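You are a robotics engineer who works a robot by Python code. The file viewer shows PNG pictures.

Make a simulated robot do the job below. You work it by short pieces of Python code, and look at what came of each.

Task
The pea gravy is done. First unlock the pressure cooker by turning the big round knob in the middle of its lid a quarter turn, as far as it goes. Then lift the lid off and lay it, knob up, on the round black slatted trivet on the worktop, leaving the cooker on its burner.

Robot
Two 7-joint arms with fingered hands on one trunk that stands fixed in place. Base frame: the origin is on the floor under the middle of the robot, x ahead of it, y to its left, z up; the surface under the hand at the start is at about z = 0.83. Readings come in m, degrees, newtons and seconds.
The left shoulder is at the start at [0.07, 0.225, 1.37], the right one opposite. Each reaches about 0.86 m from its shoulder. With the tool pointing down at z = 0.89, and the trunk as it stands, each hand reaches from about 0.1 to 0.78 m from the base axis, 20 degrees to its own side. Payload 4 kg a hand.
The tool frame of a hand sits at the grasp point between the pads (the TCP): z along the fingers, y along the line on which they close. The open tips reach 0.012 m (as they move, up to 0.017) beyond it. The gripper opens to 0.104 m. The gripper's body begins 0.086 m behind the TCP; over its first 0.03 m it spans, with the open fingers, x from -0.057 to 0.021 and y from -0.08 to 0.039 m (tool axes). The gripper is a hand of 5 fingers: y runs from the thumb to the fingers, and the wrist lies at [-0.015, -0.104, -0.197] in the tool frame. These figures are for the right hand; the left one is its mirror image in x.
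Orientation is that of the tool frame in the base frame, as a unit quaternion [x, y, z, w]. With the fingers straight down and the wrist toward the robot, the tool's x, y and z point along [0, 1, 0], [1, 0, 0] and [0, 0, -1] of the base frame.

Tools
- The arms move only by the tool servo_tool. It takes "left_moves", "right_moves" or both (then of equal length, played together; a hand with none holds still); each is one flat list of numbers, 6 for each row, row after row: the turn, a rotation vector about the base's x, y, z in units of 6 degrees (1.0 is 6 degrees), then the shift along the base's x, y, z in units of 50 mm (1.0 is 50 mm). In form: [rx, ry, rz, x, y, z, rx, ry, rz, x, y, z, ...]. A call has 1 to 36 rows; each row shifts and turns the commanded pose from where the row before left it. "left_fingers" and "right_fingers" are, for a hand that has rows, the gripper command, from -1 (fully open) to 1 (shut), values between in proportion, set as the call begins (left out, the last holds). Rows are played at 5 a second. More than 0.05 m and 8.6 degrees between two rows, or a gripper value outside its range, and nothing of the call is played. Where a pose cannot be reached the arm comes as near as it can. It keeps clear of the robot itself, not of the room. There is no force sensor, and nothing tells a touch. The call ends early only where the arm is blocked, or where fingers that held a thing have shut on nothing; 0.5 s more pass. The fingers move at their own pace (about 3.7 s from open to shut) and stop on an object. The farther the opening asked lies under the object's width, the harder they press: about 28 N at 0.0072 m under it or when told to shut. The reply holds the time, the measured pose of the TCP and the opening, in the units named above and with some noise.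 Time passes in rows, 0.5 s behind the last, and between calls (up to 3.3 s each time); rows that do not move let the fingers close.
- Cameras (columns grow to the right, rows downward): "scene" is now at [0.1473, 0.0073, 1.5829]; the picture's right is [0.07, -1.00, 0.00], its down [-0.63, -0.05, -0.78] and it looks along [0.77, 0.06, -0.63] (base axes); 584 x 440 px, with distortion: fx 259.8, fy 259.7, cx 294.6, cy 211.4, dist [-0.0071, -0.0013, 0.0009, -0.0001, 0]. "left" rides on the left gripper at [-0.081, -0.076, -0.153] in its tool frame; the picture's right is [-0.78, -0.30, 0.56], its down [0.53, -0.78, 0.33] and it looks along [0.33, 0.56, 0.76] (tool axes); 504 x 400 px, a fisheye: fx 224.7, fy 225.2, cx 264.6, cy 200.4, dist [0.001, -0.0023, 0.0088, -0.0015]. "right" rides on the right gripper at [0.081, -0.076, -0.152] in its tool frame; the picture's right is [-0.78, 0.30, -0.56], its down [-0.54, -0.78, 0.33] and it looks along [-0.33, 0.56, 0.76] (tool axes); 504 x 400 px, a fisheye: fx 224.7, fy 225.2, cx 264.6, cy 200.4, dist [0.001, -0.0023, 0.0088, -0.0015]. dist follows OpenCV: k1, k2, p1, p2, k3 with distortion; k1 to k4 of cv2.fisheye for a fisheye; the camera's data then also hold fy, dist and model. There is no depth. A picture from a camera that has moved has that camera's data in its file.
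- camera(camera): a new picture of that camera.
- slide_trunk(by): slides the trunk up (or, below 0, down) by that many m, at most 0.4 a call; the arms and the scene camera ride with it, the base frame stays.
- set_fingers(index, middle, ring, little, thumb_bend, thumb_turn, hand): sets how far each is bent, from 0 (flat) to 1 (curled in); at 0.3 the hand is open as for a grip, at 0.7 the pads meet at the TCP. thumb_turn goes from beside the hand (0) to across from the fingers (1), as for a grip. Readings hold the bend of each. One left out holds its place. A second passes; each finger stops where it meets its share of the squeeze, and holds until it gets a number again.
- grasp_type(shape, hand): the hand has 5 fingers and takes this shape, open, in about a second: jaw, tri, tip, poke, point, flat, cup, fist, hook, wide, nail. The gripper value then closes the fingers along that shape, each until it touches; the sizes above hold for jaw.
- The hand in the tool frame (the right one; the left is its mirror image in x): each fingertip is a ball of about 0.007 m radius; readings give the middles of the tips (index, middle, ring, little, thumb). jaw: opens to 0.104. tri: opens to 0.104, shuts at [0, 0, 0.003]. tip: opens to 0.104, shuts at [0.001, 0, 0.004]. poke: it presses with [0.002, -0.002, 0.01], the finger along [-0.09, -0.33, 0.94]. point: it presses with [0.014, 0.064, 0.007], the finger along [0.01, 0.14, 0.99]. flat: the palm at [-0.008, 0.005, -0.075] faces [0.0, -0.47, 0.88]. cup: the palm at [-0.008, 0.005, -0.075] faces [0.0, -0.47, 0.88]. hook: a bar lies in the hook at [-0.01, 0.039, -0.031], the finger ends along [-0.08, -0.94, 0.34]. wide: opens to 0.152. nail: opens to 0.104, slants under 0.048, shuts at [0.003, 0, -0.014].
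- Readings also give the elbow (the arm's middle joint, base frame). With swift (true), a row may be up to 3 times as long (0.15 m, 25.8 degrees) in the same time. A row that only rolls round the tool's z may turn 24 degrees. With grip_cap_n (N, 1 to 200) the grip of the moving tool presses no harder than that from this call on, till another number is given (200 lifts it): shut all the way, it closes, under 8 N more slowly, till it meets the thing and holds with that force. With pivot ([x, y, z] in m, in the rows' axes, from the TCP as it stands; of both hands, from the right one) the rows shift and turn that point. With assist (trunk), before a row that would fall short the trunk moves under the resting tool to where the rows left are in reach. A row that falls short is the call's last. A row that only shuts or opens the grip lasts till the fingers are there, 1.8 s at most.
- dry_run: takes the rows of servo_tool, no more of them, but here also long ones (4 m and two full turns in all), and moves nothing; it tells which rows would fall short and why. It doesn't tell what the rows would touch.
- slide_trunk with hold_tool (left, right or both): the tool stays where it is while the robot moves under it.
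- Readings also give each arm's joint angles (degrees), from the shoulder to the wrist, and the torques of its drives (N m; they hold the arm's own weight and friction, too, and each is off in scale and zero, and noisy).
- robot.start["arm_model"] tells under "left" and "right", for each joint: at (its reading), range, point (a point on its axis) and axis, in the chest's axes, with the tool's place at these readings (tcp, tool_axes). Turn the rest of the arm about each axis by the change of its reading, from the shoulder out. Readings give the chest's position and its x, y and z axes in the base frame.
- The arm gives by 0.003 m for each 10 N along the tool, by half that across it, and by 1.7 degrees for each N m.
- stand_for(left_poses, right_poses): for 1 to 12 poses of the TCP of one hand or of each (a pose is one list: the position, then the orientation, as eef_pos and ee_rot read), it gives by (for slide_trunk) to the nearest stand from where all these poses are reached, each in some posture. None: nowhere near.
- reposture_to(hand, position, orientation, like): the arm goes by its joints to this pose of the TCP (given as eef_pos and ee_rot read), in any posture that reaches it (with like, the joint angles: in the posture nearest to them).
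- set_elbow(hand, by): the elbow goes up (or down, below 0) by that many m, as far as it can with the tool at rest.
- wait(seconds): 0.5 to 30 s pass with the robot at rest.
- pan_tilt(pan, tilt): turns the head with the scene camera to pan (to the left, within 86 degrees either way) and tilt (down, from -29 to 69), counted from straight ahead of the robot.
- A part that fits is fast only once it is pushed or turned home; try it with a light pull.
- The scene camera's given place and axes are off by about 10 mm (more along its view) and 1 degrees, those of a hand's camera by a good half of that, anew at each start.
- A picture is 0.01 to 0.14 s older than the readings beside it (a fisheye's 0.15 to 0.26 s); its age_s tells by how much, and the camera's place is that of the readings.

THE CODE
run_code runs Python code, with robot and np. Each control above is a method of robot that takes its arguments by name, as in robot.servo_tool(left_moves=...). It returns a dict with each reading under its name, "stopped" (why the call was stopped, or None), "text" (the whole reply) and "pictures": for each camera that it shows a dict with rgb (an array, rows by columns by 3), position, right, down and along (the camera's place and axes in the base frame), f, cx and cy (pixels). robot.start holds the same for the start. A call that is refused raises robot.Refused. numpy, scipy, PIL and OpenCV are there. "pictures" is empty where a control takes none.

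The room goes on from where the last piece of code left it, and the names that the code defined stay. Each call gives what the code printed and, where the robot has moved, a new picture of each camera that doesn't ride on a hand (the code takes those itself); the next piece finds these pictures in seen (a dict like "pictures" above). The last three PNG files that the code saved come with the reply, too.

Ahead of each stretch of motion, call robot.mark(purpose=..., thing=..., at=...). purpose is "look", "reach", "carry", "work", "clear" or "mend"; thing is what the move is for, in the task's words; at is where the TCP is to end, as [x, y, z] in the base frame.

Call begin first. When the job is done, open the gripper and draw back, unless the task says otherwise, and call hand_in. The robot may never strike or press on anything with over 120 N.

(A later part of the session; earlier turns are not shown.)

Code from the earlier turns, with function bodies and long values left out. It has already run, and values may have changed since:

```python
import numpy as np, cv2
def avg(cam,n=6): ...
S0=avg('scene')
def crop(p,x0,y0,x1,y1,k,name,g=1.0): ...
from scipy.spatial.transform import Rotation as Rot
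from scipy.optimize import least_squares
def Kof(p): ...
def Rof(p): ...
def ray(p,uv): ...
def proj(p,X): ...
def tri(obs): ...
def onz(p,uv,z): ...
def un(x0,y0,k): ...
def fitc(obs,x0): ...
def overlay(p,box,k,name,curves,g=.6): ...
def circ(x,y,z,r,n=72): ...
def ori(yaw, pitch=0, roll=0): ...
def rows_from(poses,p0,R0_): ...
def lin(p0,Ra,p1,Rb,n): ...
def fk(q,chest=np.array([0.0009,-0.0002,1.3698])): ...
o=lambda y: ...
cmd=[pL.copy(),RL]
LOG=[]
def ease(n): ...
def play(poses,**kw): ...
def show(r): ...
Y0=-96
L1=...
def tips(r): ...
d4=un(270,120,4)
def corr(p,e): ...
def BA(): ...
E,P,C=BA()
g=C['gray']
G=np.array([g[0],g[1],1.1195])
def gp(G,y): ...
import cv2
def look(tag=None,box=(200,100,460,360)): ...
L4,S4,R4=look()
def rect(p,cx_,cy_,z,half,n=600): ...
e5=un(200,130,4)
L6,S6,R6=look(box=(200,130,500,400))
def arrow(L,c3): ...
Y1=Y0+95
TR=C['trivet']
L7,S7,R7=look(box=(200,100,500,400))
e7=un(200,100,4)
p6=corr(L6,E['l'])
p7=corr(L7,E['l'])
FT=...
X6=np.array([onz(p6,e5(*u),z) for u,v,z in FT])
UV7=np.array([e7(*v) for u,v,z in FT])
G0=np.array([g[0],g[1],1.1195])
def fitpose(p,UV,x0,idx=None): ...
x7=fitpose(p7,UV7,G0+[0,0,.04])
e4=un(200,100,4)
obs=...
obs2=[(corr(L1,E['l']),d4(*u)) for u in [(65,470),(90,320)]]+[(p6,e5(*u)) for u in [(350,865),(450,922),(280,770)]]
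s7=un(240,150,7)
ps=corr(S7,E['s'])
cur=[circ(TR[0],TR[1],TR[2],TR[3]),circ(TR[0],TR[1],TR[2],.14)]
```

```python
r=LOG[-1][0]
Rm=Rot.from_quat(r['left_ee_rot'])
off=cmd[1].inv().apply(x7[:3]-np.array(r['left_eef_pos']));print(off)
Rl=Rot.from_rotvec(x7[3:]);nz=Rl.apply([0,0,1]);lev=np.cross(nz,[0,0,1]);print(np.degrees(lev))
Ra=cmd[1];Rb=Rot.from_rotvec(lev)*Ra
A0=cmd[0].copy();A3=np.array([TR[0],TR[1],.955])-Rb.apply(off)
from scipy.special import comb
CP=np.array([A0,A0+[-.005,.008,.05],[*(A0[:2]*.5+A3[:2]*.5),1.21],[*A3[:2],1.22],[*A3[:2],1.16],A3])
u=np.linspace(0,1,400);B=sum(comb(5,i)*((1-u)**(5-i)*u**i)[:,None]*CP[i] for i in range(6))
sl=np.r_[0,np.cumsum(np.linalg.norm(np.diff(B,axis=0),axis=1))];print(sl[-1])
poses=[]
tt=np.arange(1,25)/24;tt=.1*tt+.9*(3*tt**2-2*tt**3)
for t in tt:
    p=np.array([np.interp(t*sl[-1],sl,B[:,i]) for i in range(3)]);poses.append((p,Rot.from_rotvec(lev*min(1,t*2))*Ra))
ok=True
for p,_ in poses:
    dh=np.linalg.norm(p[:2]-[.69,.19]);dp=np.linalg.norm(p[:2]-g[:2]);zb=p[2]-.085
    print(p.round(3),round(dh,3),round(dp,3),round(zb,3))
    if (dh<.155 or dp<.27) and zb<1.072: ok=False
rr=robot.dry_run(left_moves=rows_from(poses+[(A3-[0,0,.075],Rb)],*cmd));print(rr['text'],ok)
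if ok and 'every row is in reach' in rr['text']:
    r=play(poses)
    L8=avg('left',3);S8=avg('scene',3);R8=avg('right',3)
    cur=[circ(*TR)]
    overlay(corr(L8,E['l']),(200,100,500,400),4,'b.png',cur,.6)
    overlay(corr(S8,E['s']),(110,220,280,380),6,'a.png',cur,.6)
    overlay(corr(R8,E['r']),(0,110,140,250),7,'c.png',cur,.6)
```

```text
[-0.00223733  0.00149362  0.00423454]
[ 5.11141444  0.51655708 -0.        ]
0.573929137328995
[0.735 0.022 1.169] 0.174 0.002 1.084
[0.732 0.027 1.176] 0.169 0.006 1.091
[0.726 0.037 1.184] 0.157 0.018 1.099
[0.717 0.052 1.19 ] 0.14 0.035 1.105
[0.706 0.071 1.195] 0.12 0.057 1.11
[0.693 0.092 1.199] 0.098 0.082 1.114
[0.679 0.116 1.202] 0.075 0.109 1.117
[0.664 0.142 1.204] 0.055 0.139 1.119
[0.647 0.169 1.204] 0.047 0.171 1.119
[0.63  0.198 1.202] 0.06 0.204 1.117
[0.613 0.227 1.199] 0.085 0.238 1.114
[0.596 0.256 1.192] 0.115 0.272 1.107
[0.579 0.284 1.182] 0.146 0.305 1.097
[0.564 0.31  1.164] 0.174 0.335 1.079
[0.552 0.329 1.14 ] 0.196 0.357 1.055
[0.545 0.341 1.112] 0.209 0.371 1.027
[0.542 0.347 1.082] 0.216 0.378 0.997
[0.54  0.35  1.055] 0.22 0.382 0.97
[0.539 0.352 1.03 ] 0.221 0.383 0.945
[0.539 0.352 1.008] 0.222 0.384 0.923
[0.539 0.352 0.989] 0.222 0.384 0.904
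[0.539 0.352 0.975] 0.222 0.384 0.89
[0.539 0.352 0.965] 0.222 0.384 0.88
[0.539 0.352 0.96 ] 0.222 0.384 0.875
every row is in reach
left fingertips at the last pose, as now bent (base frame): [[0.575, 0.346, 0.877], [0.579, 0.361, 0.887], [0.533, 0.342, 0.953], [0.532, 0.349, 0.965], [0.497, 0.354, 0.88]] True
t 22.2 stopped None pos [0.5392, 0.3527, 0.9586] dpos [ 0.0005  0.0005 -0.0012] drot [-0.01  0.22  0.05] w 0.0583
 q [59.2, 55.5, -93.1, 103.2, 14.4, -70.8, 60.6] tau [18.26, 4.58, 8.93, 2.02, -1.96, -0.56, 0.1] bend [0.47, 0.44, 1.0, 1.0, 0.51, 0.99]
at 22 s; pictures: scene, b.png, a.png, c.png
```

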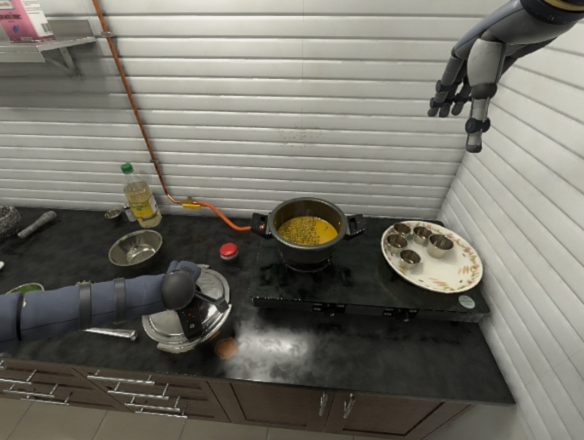

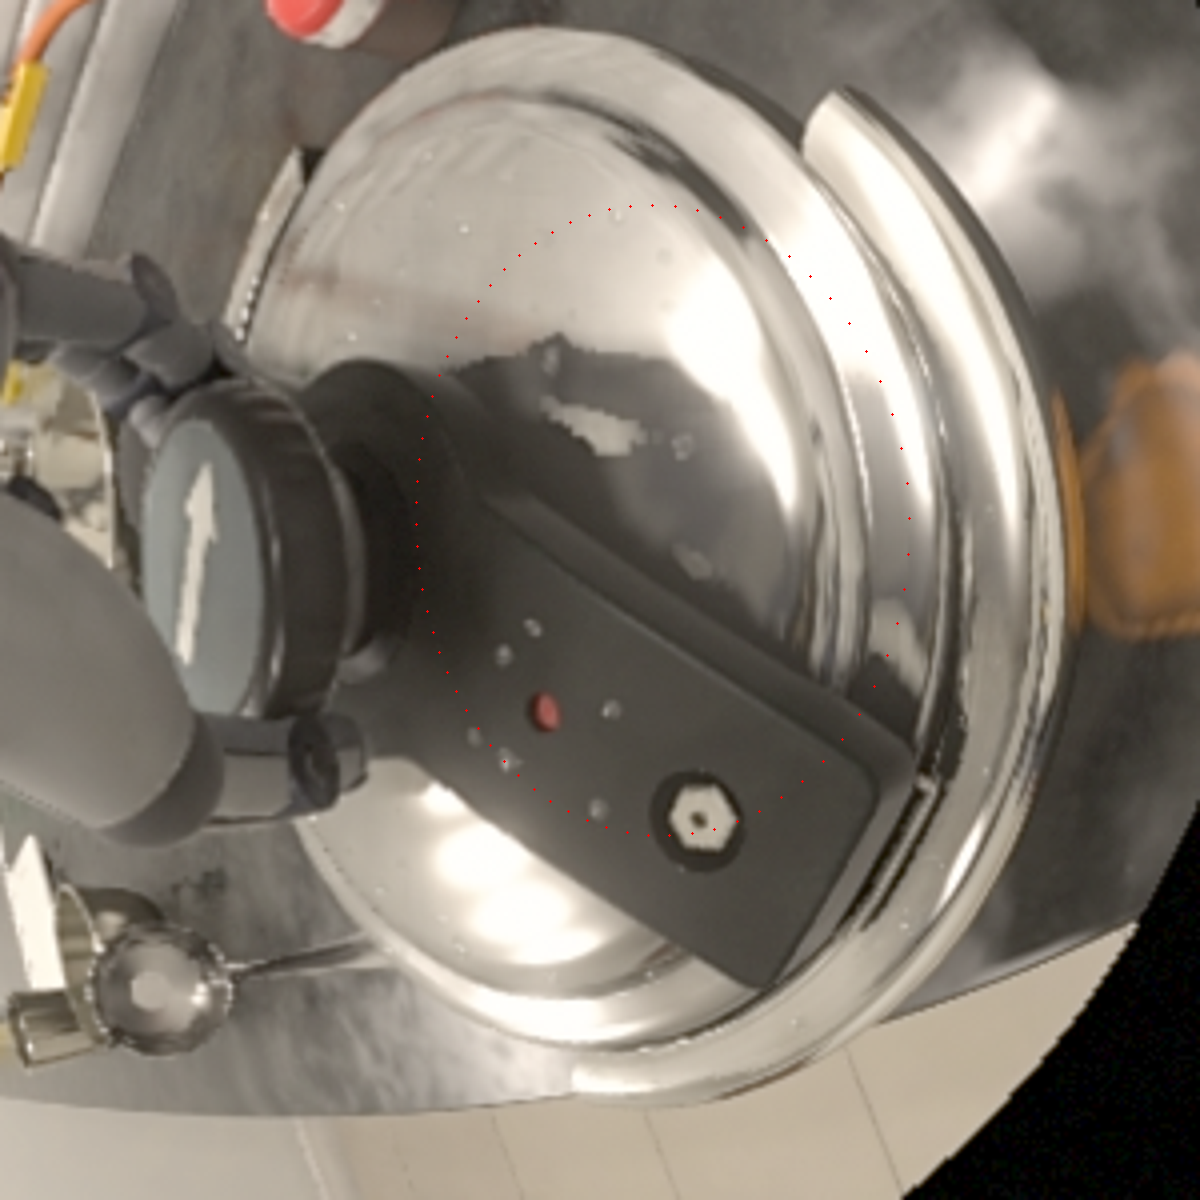

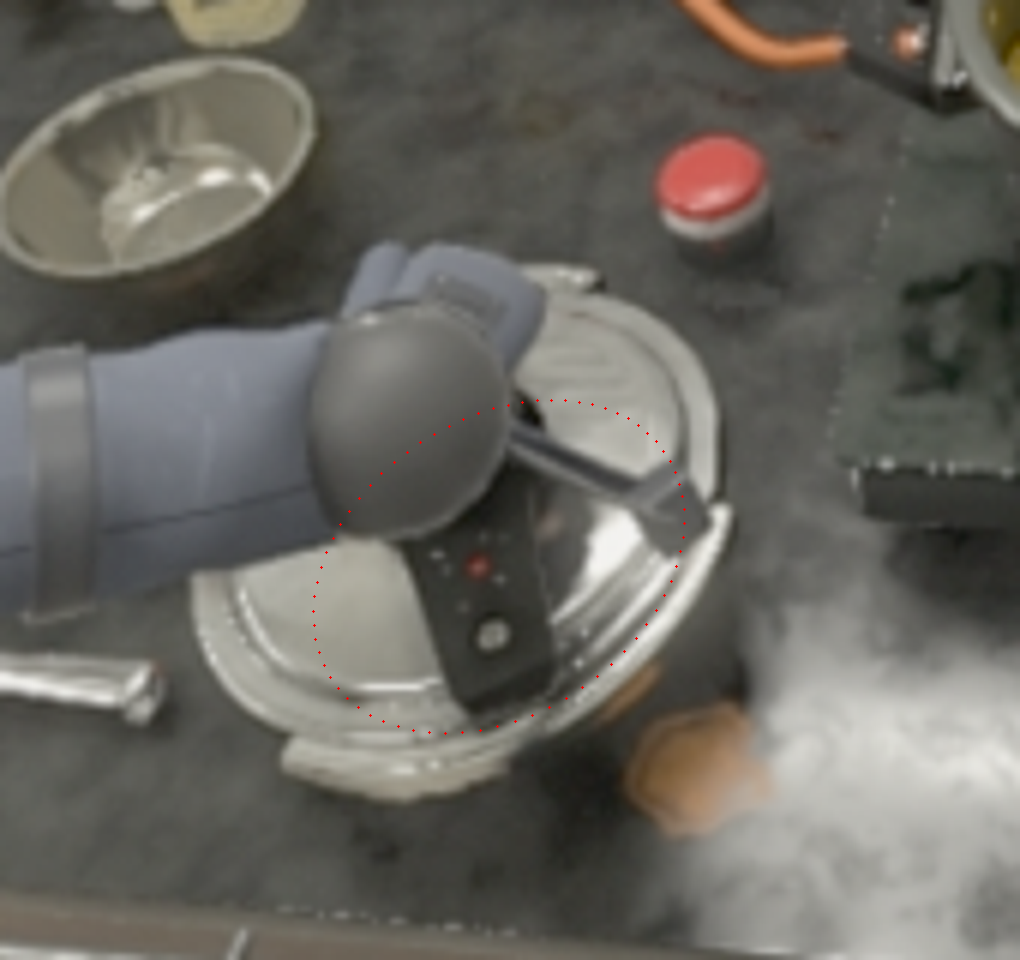

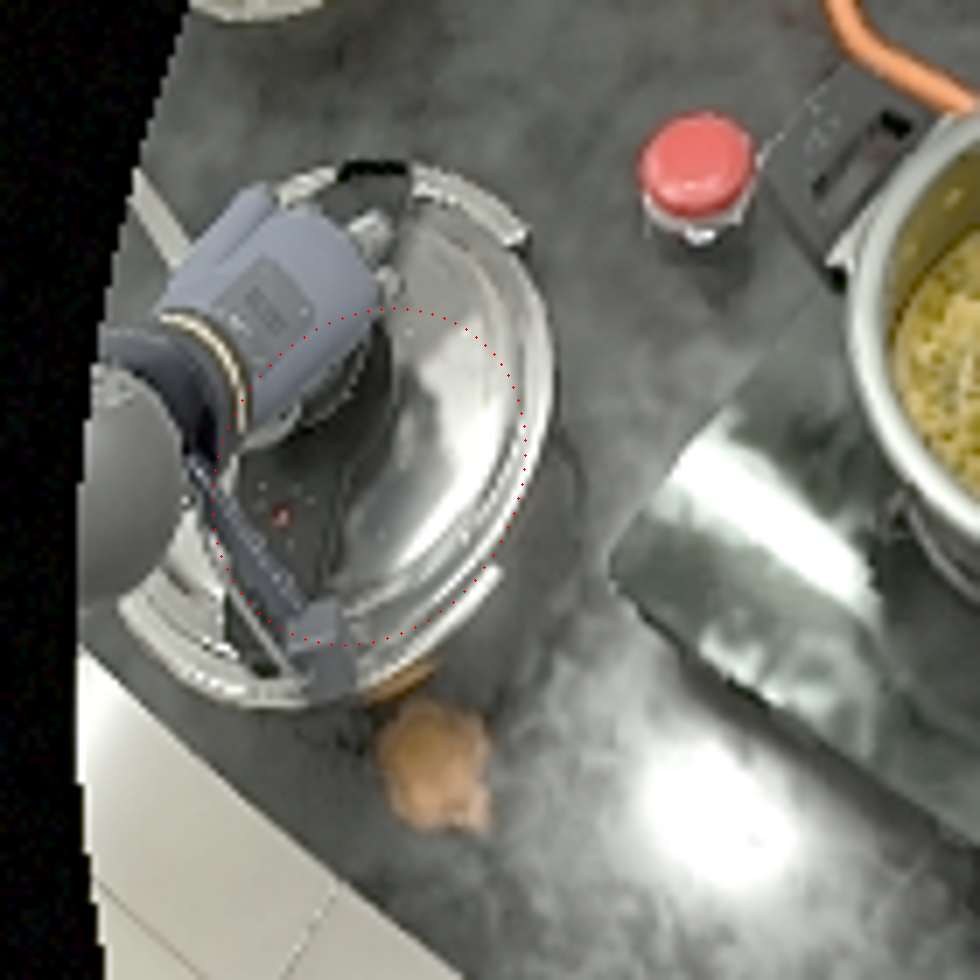

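```python
p8=corr(L8,E['l'])
UV8=np.array([e7(*u) for u in [(699,820),(544,712),(208,459),(838,91),(297,148),(572,1076),(612,709),(598,808),(474,736),(533,627),(763,988),(804,147)]])
x8=fitpose(p8,UV8,[.54,.352,.955])
def lidc(x,z,rad): return Rot.from_rotvec(x[3:]).apply(circ(g[0],g[1],z,rad)-G0)+x[:3]
def lidp(x): return Rot.from_rotvec(x[3:]).apply(X6-G0)+x[:3]
print('rim centre',lidc(x8,1.07,.12).mean(0),TR)
print('stain',onz(p8,e7(1160,510),.83),P['stain'])
cur=[circ(*TR),lidc(x8,1.072,.12),lidp(x8)[[0,1,3,4,5]]]
overlay(corr(S8,E['s']),(110,220,280,380),6,'a.png',cur,.6)
overlay(corr(R8,E['r']),(0,110,140,250),7,'c.png',cur,.6)
overlay(p8,(0,0,504,400),2,'b.png',cur+[np.array([P['stain'],P['staintip'],P['jar'],P['stove']])],.6)
```

```text
[0.5397 0.3544 0.9553] [-1.71  0.3   2.3 ] [0.1 0.5 0.4 0.2 0.2 0.4 1.7 0.5 0.4 0.1 1.6 0.4 0.1 0.2 0.  0.1 0.4 0.2
 0.1 0.3 2.6 0.4 0.  0.9]
rim centre [0.53947118 0.35290355 0.90578739] [0.54025779 0.3523788  0.8467033  0.08962602]
stain [0.45465625 0.23354557 0.83      ] [0.45108247 0.2316029  0.82985683]
at 22 s; pictures: a.png, c.png, b.png
```

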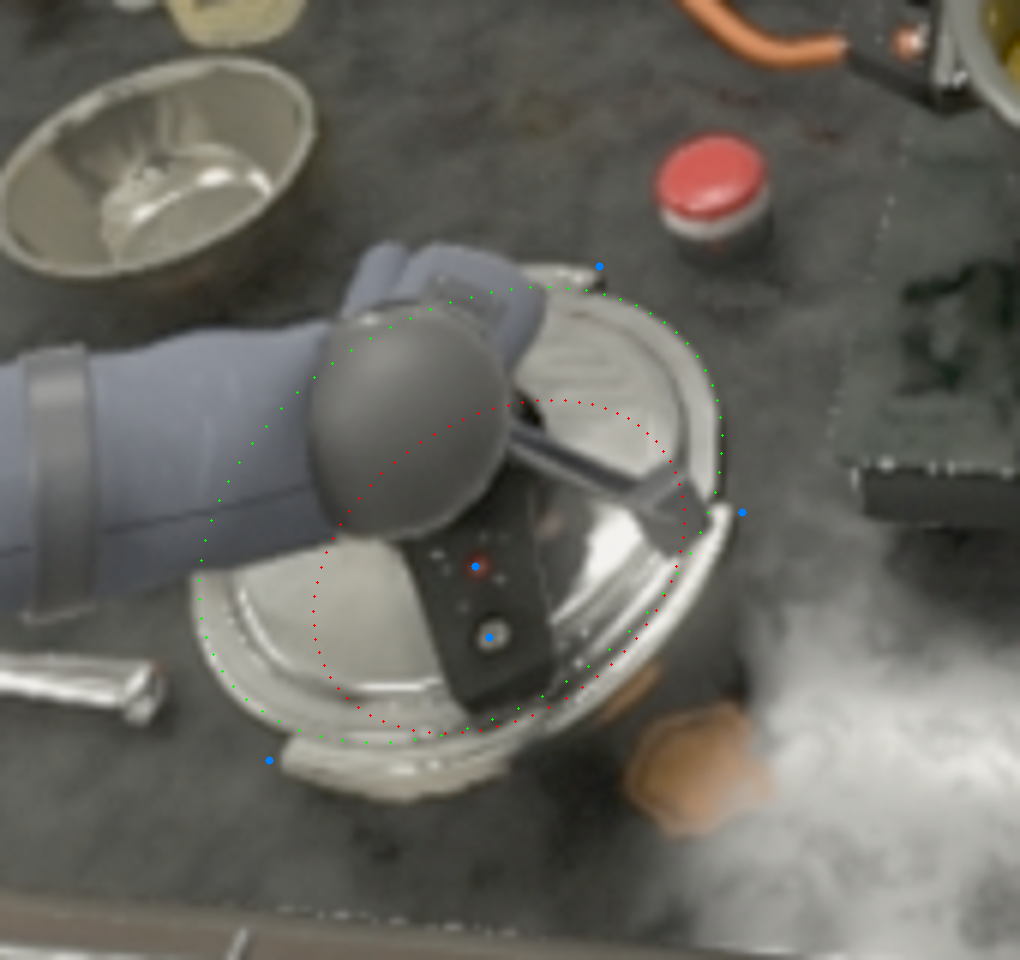

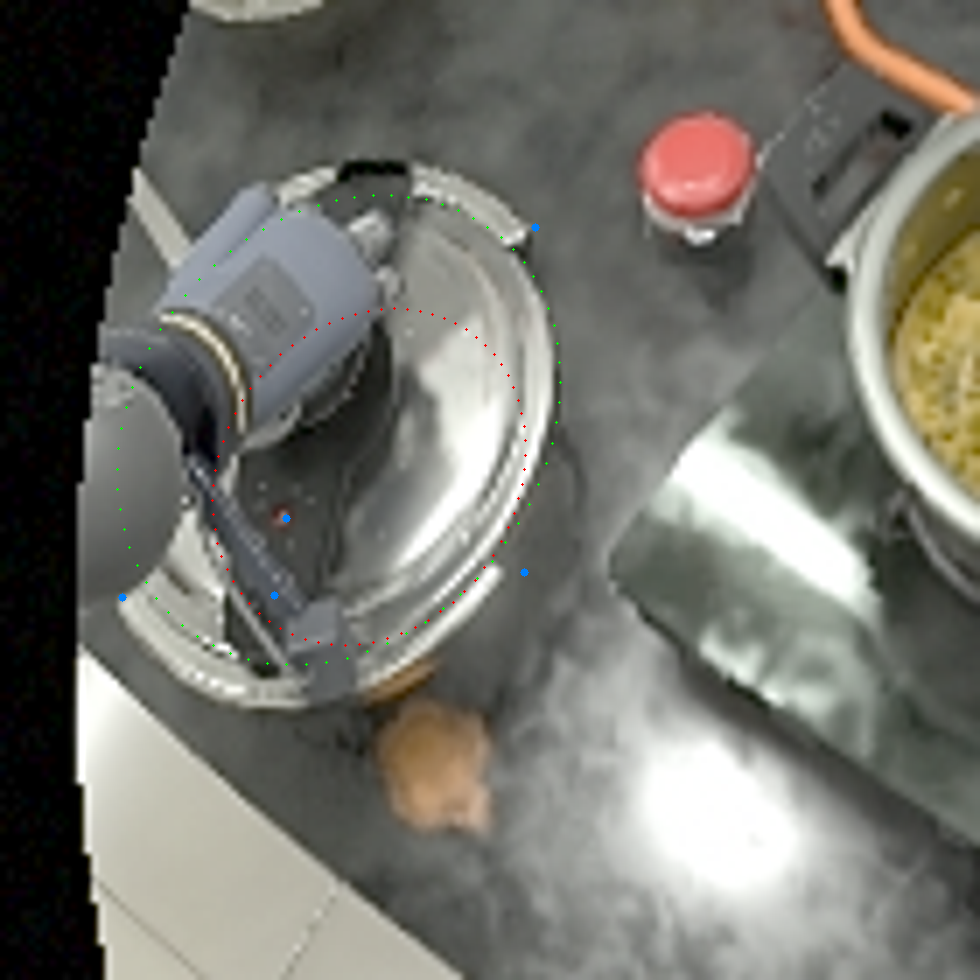

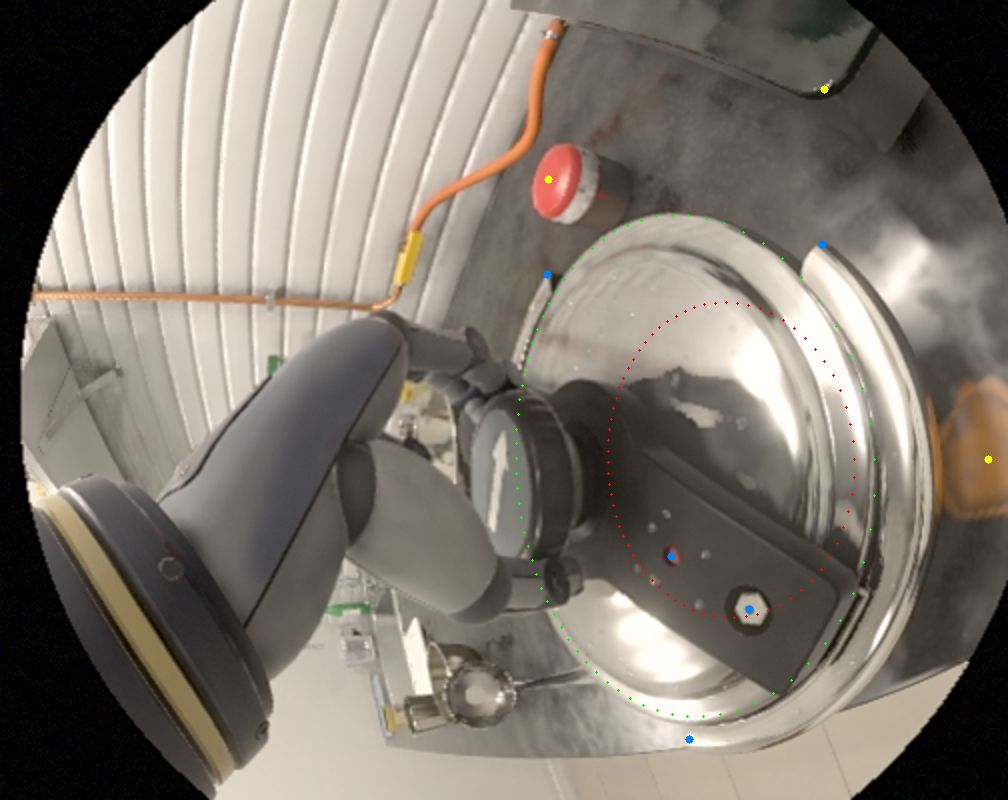

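```python
def jac(q):
    p0,R0_,_=fk(q);J=np.zeros((3,7))
    for i in range(7):
        q2=np.array(q,float);q2[i]+=.1;J[:,i]=(fk(q2)[0]-p0)/np.radians(.1)
    return J
Rc=Rot.from_euler('x',1.5,degrees=True)*cmd[1]
pa=cmd[0].copy();Rs=cmd[1];pb=pa+[.002,-.001,-.039]
robot.mark(purpose='carry',thing='pressure cooker lid',at=[float(pb[0]),float(pb[1]),0.90])
r=play([(pa+(pb-pa)*t,Rot.from_euler('x',1.5*t,degrees=True)*Rs) for t in ease(6)])
tau0=np.array(r['left_joint torques']);Jz=jac(r['left_joint angles'])[2];print(Jz.round(2))
print('dF vs hover',(tau0-np.array(LOG[-2][0]['left_joint torques']))@Jz/(Jz@Jz))
if (tau0-np.array(LOG[-2][0]['left_joint torques']))@Jz/(Jz@Jz)>-4:
  for i in range(7):
    r=play([(cmd[0]-[0,0,.005],Rc)])
    dF=(np.array(r['left_joint torques'])-tau0)@Jz/(Jz@Jz);print('  dF',round(dF,1))
    if dF<-4 or r['stopped'] or r['left_eef_pos'][2]-cmd[0][2]>.0015: break
L9=avg('left',3);S9=avg('scene',3);R9=avg('right',3)
cur=[circ(*TR)]
overlay(corr(L9,E['l']),(200,100,500,400),4,'b.png',cur,.6)
overlay(corr(S9,E['s']),(110,220,280,380),6,'a.png',cur,.6)
overlay(corr(R9,E['r']),(0,110,140,250),7,'c.png',cur,.6)
```

```text
t 23.8 stopped None pos [0.5397, 0.3526, 0.9202] dpos [-0.001   0.0014 -0.0006] drot [ 0.18 -0.01  0.18] w 0.0581
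 q [55.3, 51.6, -93.9, 97.3, 9.6, -69.5, 63.3] tau [18.41, 4.06, 8.58, 1.83, -1.81, -0.78, 0.01] bend [0.47, 0.44, 1.0, 1.0, 0.51, 0.99]
[ 0.47  0.07  0.3   0.06 -0.13 -0.05 -0.01]
dF vs hover -0.2682258008655155
t 24.4 stopped None pos [0.5406, 0.3516, 0.9153] dpos [-0.0001  0.0004 -0.0005] drot [0.   0.01 0.1 ] w 0.0583
 q [55.0, 51.1, -93.9, 96.3, 9.6, -68.9, 63.4] tau [18.53, 4.26, 8.49, 2.04, -1.88, -0.81, 0.04] bend [0.47, 0.44, 1.0, 1.0, 0.51, 0.99]
  dF 0.2
t 25.0 stopped None pos [0.5411, 0.3518, 0.9098] dpos [ 0.0004  0.0006 -0.001 ] drot [0.   0.01 0.1 ] w 0.0583
 q [54.5, 50.7, -93.9, 95.5, 9.1, -68.5, 63.7] tau [18.26, 4.21, 8.45, 1.79, -1.95, -0.83, 0.09] bend [0.47, 0.44, 1.0, 1.0, 0.51, 0.99]
  dF -0.2
t 25.7 stopped None pos [0.5412, 0.3515, 0.9038] dpos [ 0.0005  0.0003 -0.002 ] drot [0.   0.01 0.1 ] w 0.0583
 q [53.9, 50.2, -94.0, 94.6, 8.7, -68.0, 64.1] tau [19.36, 5.06, 8.42, 2.34, -1.85, -0.99, 0.05] bend [0.47, 0.44, 1.0, 1.0, 0.51, 0.99]
  dF 1.5
t 26.4 stopped None pos [0.5416, 0.3516, 0.9001] dpos [ 0.0009  0.0004 -0.0007] drot [0.   0.01 0.1 ] w 0.0583
 q [54.5, 49.7, -95.5, 93.7, 8.5, -67.4, 65.3] tau [18.39, 4.15, 8.1, 1.76, -1.91, -0.9, 0.08] bend [0.47, 0.44, 1.0, 1.0, 0.51, 0.99]
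  dF -0.4
t 26.9 stopped None pos [0.5418, 0.3515, 0.8981] dpos [0.0011 0.0003 0.0023] drot [ 0.17 -0.33  0.1 ] w 0.0579
 q [54.0, 49.4, -95.5, 93.2, 7.8, -67.2, 65.7] tau [16.24, 3.59, 7.15, 1.52, -1.24, -0.56, 0.09] bend [0.47, 0.44, 1.0, 1.0, 0.51, 0.99]
  dF -4.7
at 27 s; pictures: scene, b.png, a.png, c.png
```

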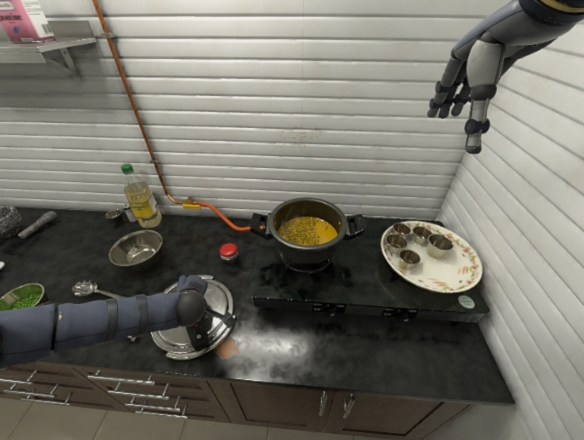

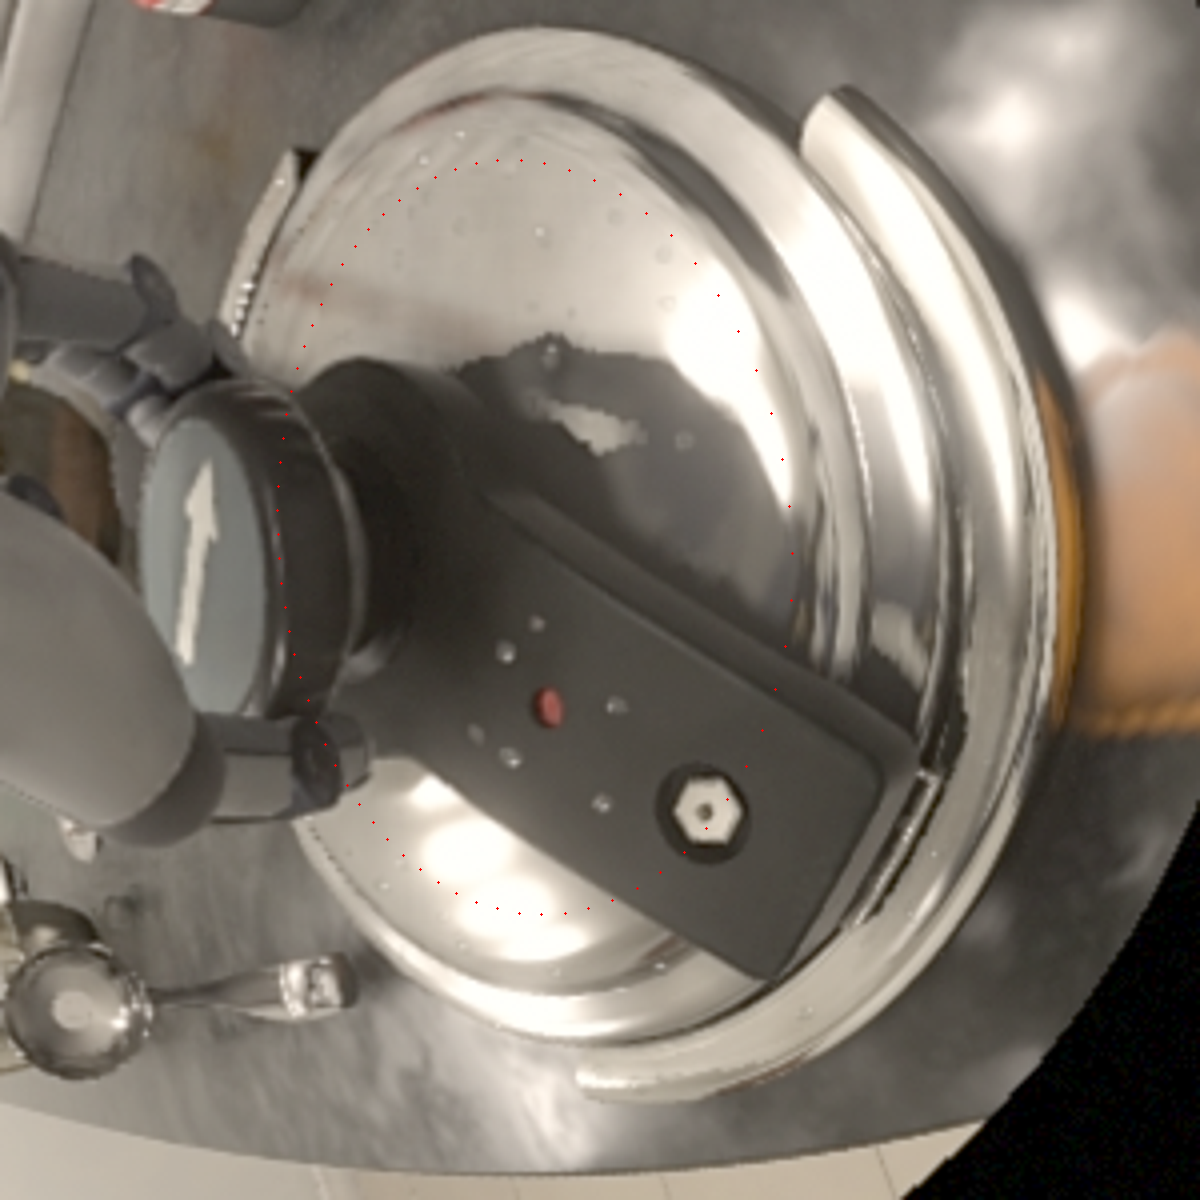

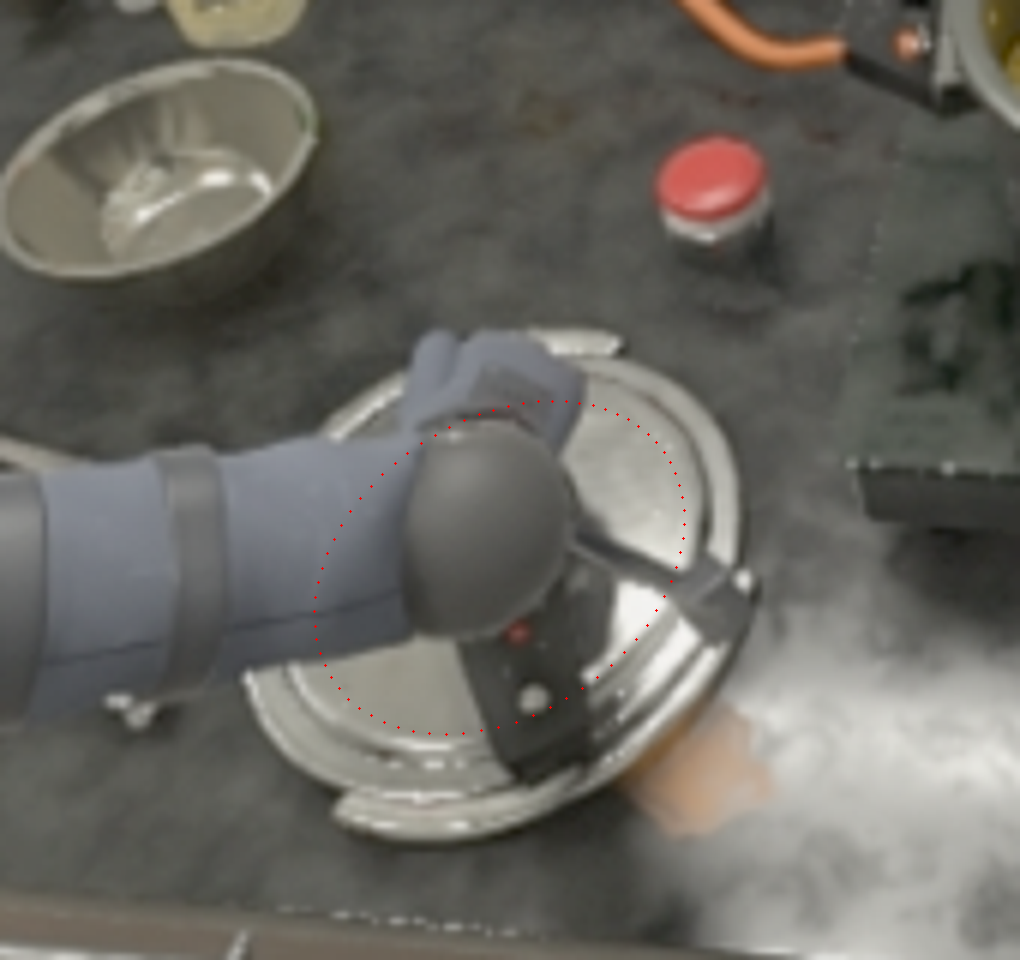

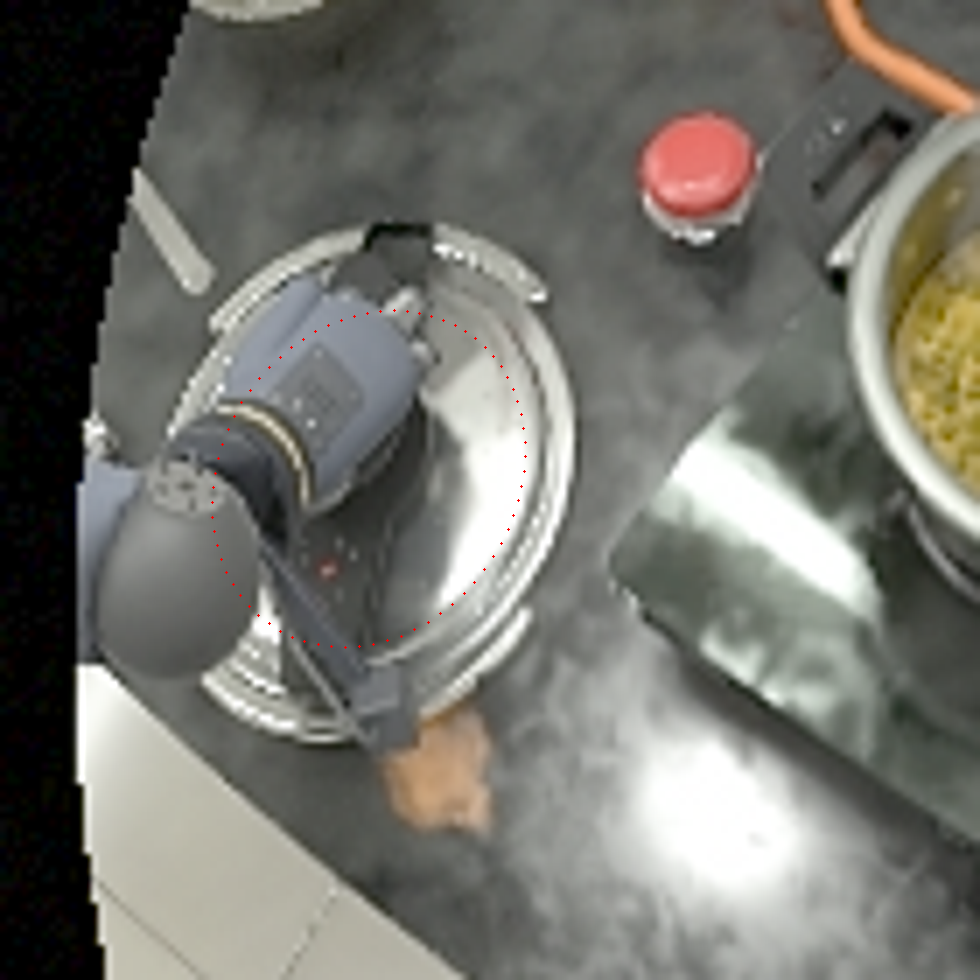

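```python
pa=cmd[0].copy();Rs=cmd[1]
pe=np.array([.50,.42,1.22]);Re=ori(0,0,10)
CP=np.array([pa,pa+[0,0,.12],pa+[0,0,.2],pe]);rv=(Re*Rs.inv()).as_rotvec()
poses=[]
for t in ease(13):
    w=np.clip((t-.2)/.8,0,1);w=3*w*w-2*w**3
    poses.append((sum(comb(3,i)*(1-t)**(3-i)*t**i*CP[i] for i in range(4)),Rot.from_rotvec(rv*w)*Rs))
rr=robot.dry_run(left_moves=rows_from(poses,*cmd));print(rr['text'])
robot.mark(purpose='clear',thing='pressure cooker lid',at=pe.tolist())
r=play([(cmd[0],cmd[1])],left_fingers=-1);print(r['left_fingertips'])
if r['left_gripper_width']>.092 and 'every row is in reach' in rr['text']:
    r=play(poses)
L10=avg('left',3);S10=avg('scene',3);R10=avg('right',3)
cur=[circ(*TR)]
overlay(corr(L10,E['l']),(200,100,500,400),4,'b.png',cur,.6)
overlay(corr(S10,E['s']),(110,180,380,380),4,'a.png',cur,.6)
overlay(corr(R10,E['r']),(0,100,230,250),5,'c.png',cur,.6)
```

```text
every row is in reach
left fingertips at the last pose, as now bent (base frame): [[0.537, 0.412, 1.214], [0.541, 0.43, 1.218], [0.496, 0.434, 1.288], [0.495, 0.444, 1.296], [0.46, 0.42, 1.217]]
t 29.5 stopped None pos [0.5412, 0.3515, 0.8967] dpos [0.0005 0.0003 0.0009] drot [ 0.18 -0.01  0.18] w 0.1031
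 q [53.9, 49.4, -95.4, 93.0, 8.0, -67.0, 65.6] tau [14.07, 3.4, 5.79, 1.24, -0.77, -0.27, 0.15] bend [0.31, 0.3, 0.95, 0.96, 0.3, 0.97]
[[-0.0085, 0.0569, 0.0026], [0.0098, 0.0586, 0.0042], [0.025, -0.0064, -0.0557], [0.0352, -0.0088, -0.062], [0.0003, -0.0596, 0.0025]]
t 32.7 stopped None pos [0.4987, 0.4214, 1.2216] dpos [-0.0013  0.0014  0.0016] drot [ 0.15 -0.07 -0.17] w 0.1031
 q [79.6, 83.4, -69.9, 116.4, 65.4, -72.6, 31.6] tau [9.39, 1.53, 7.0, -0.6, -0.62, 0.48, 0.16] bend [0.31, 0.3, 0.95, 0.96, 0.3, 0.97]
at 33 s; pictures: scene, b.png, a.png, c.png
```

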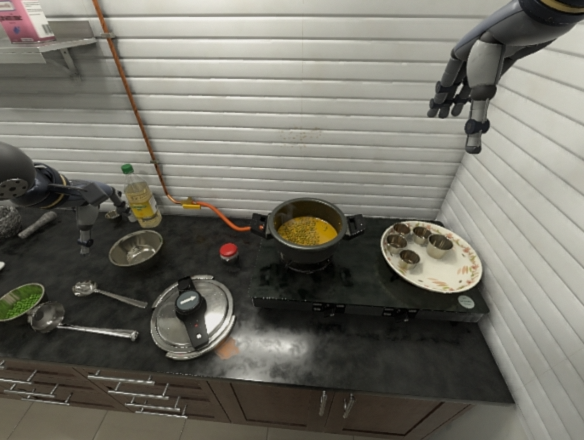

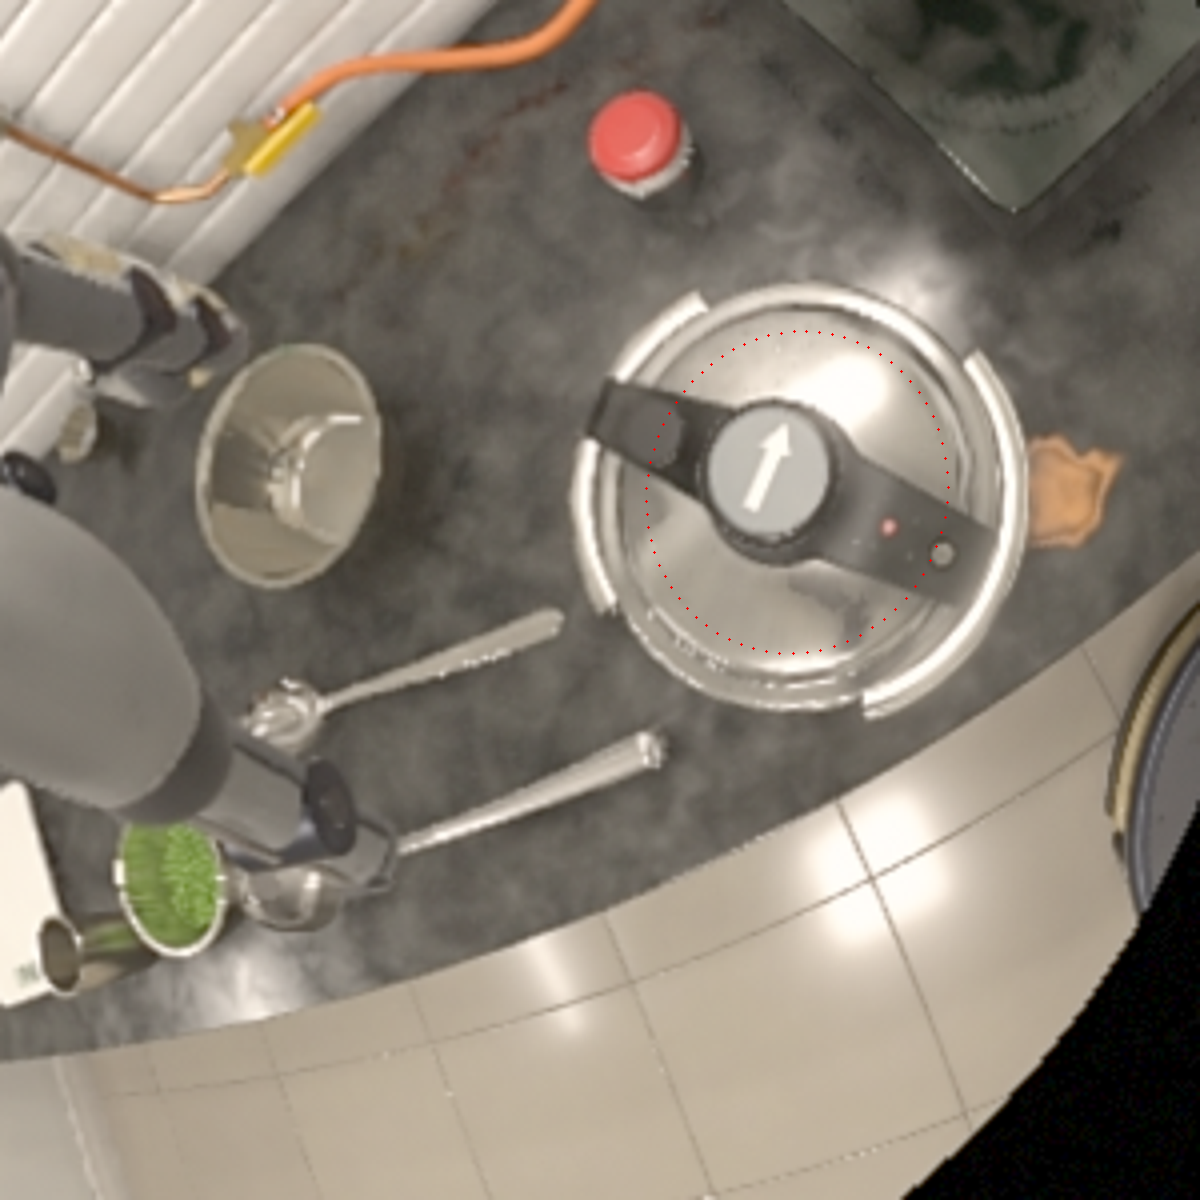

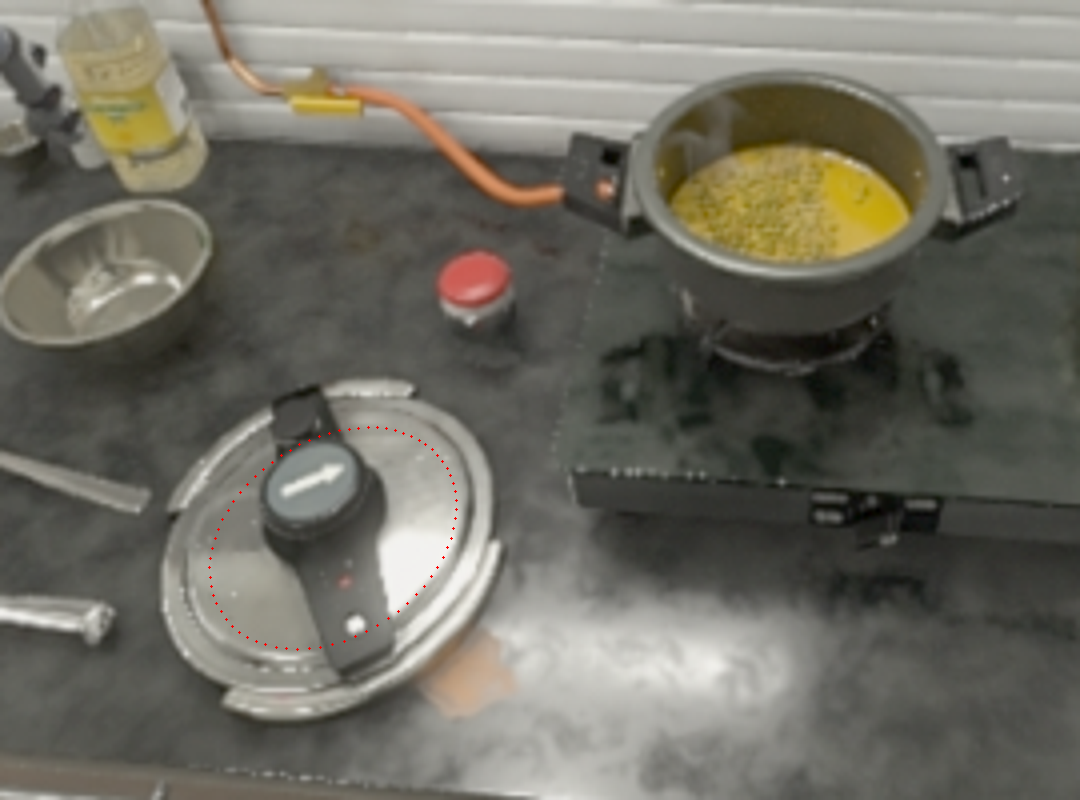

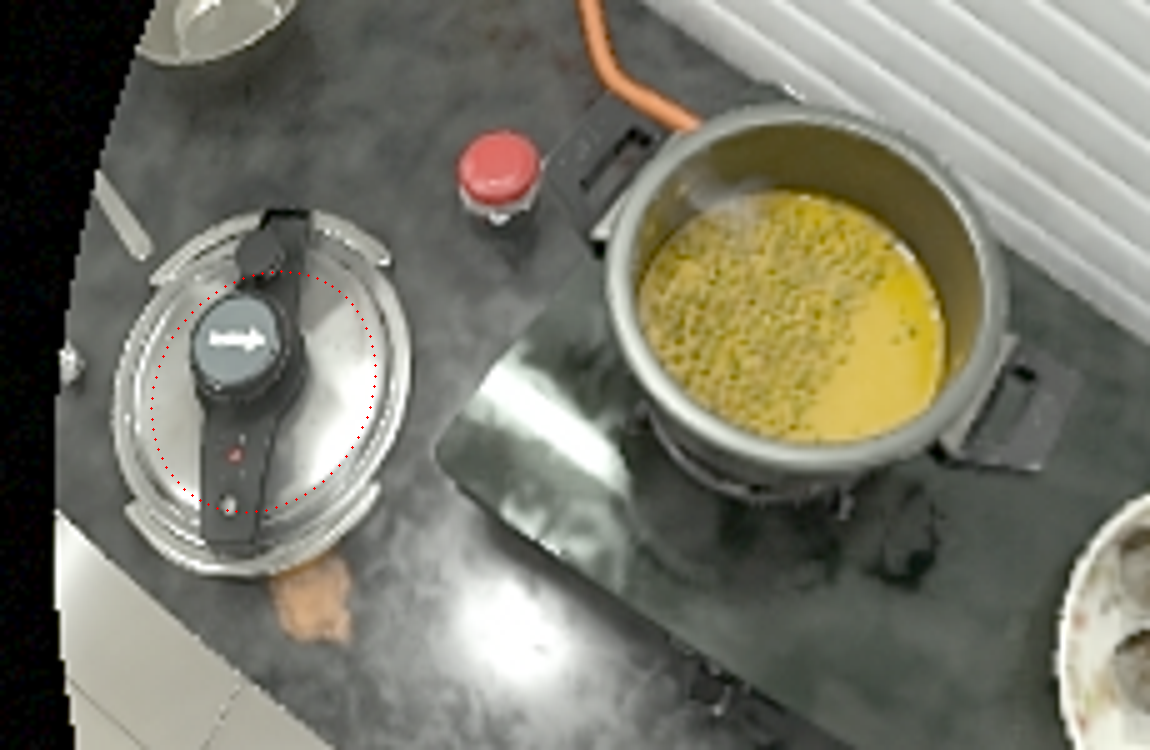

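Request:
hand_in()

```text
Handed in.
```

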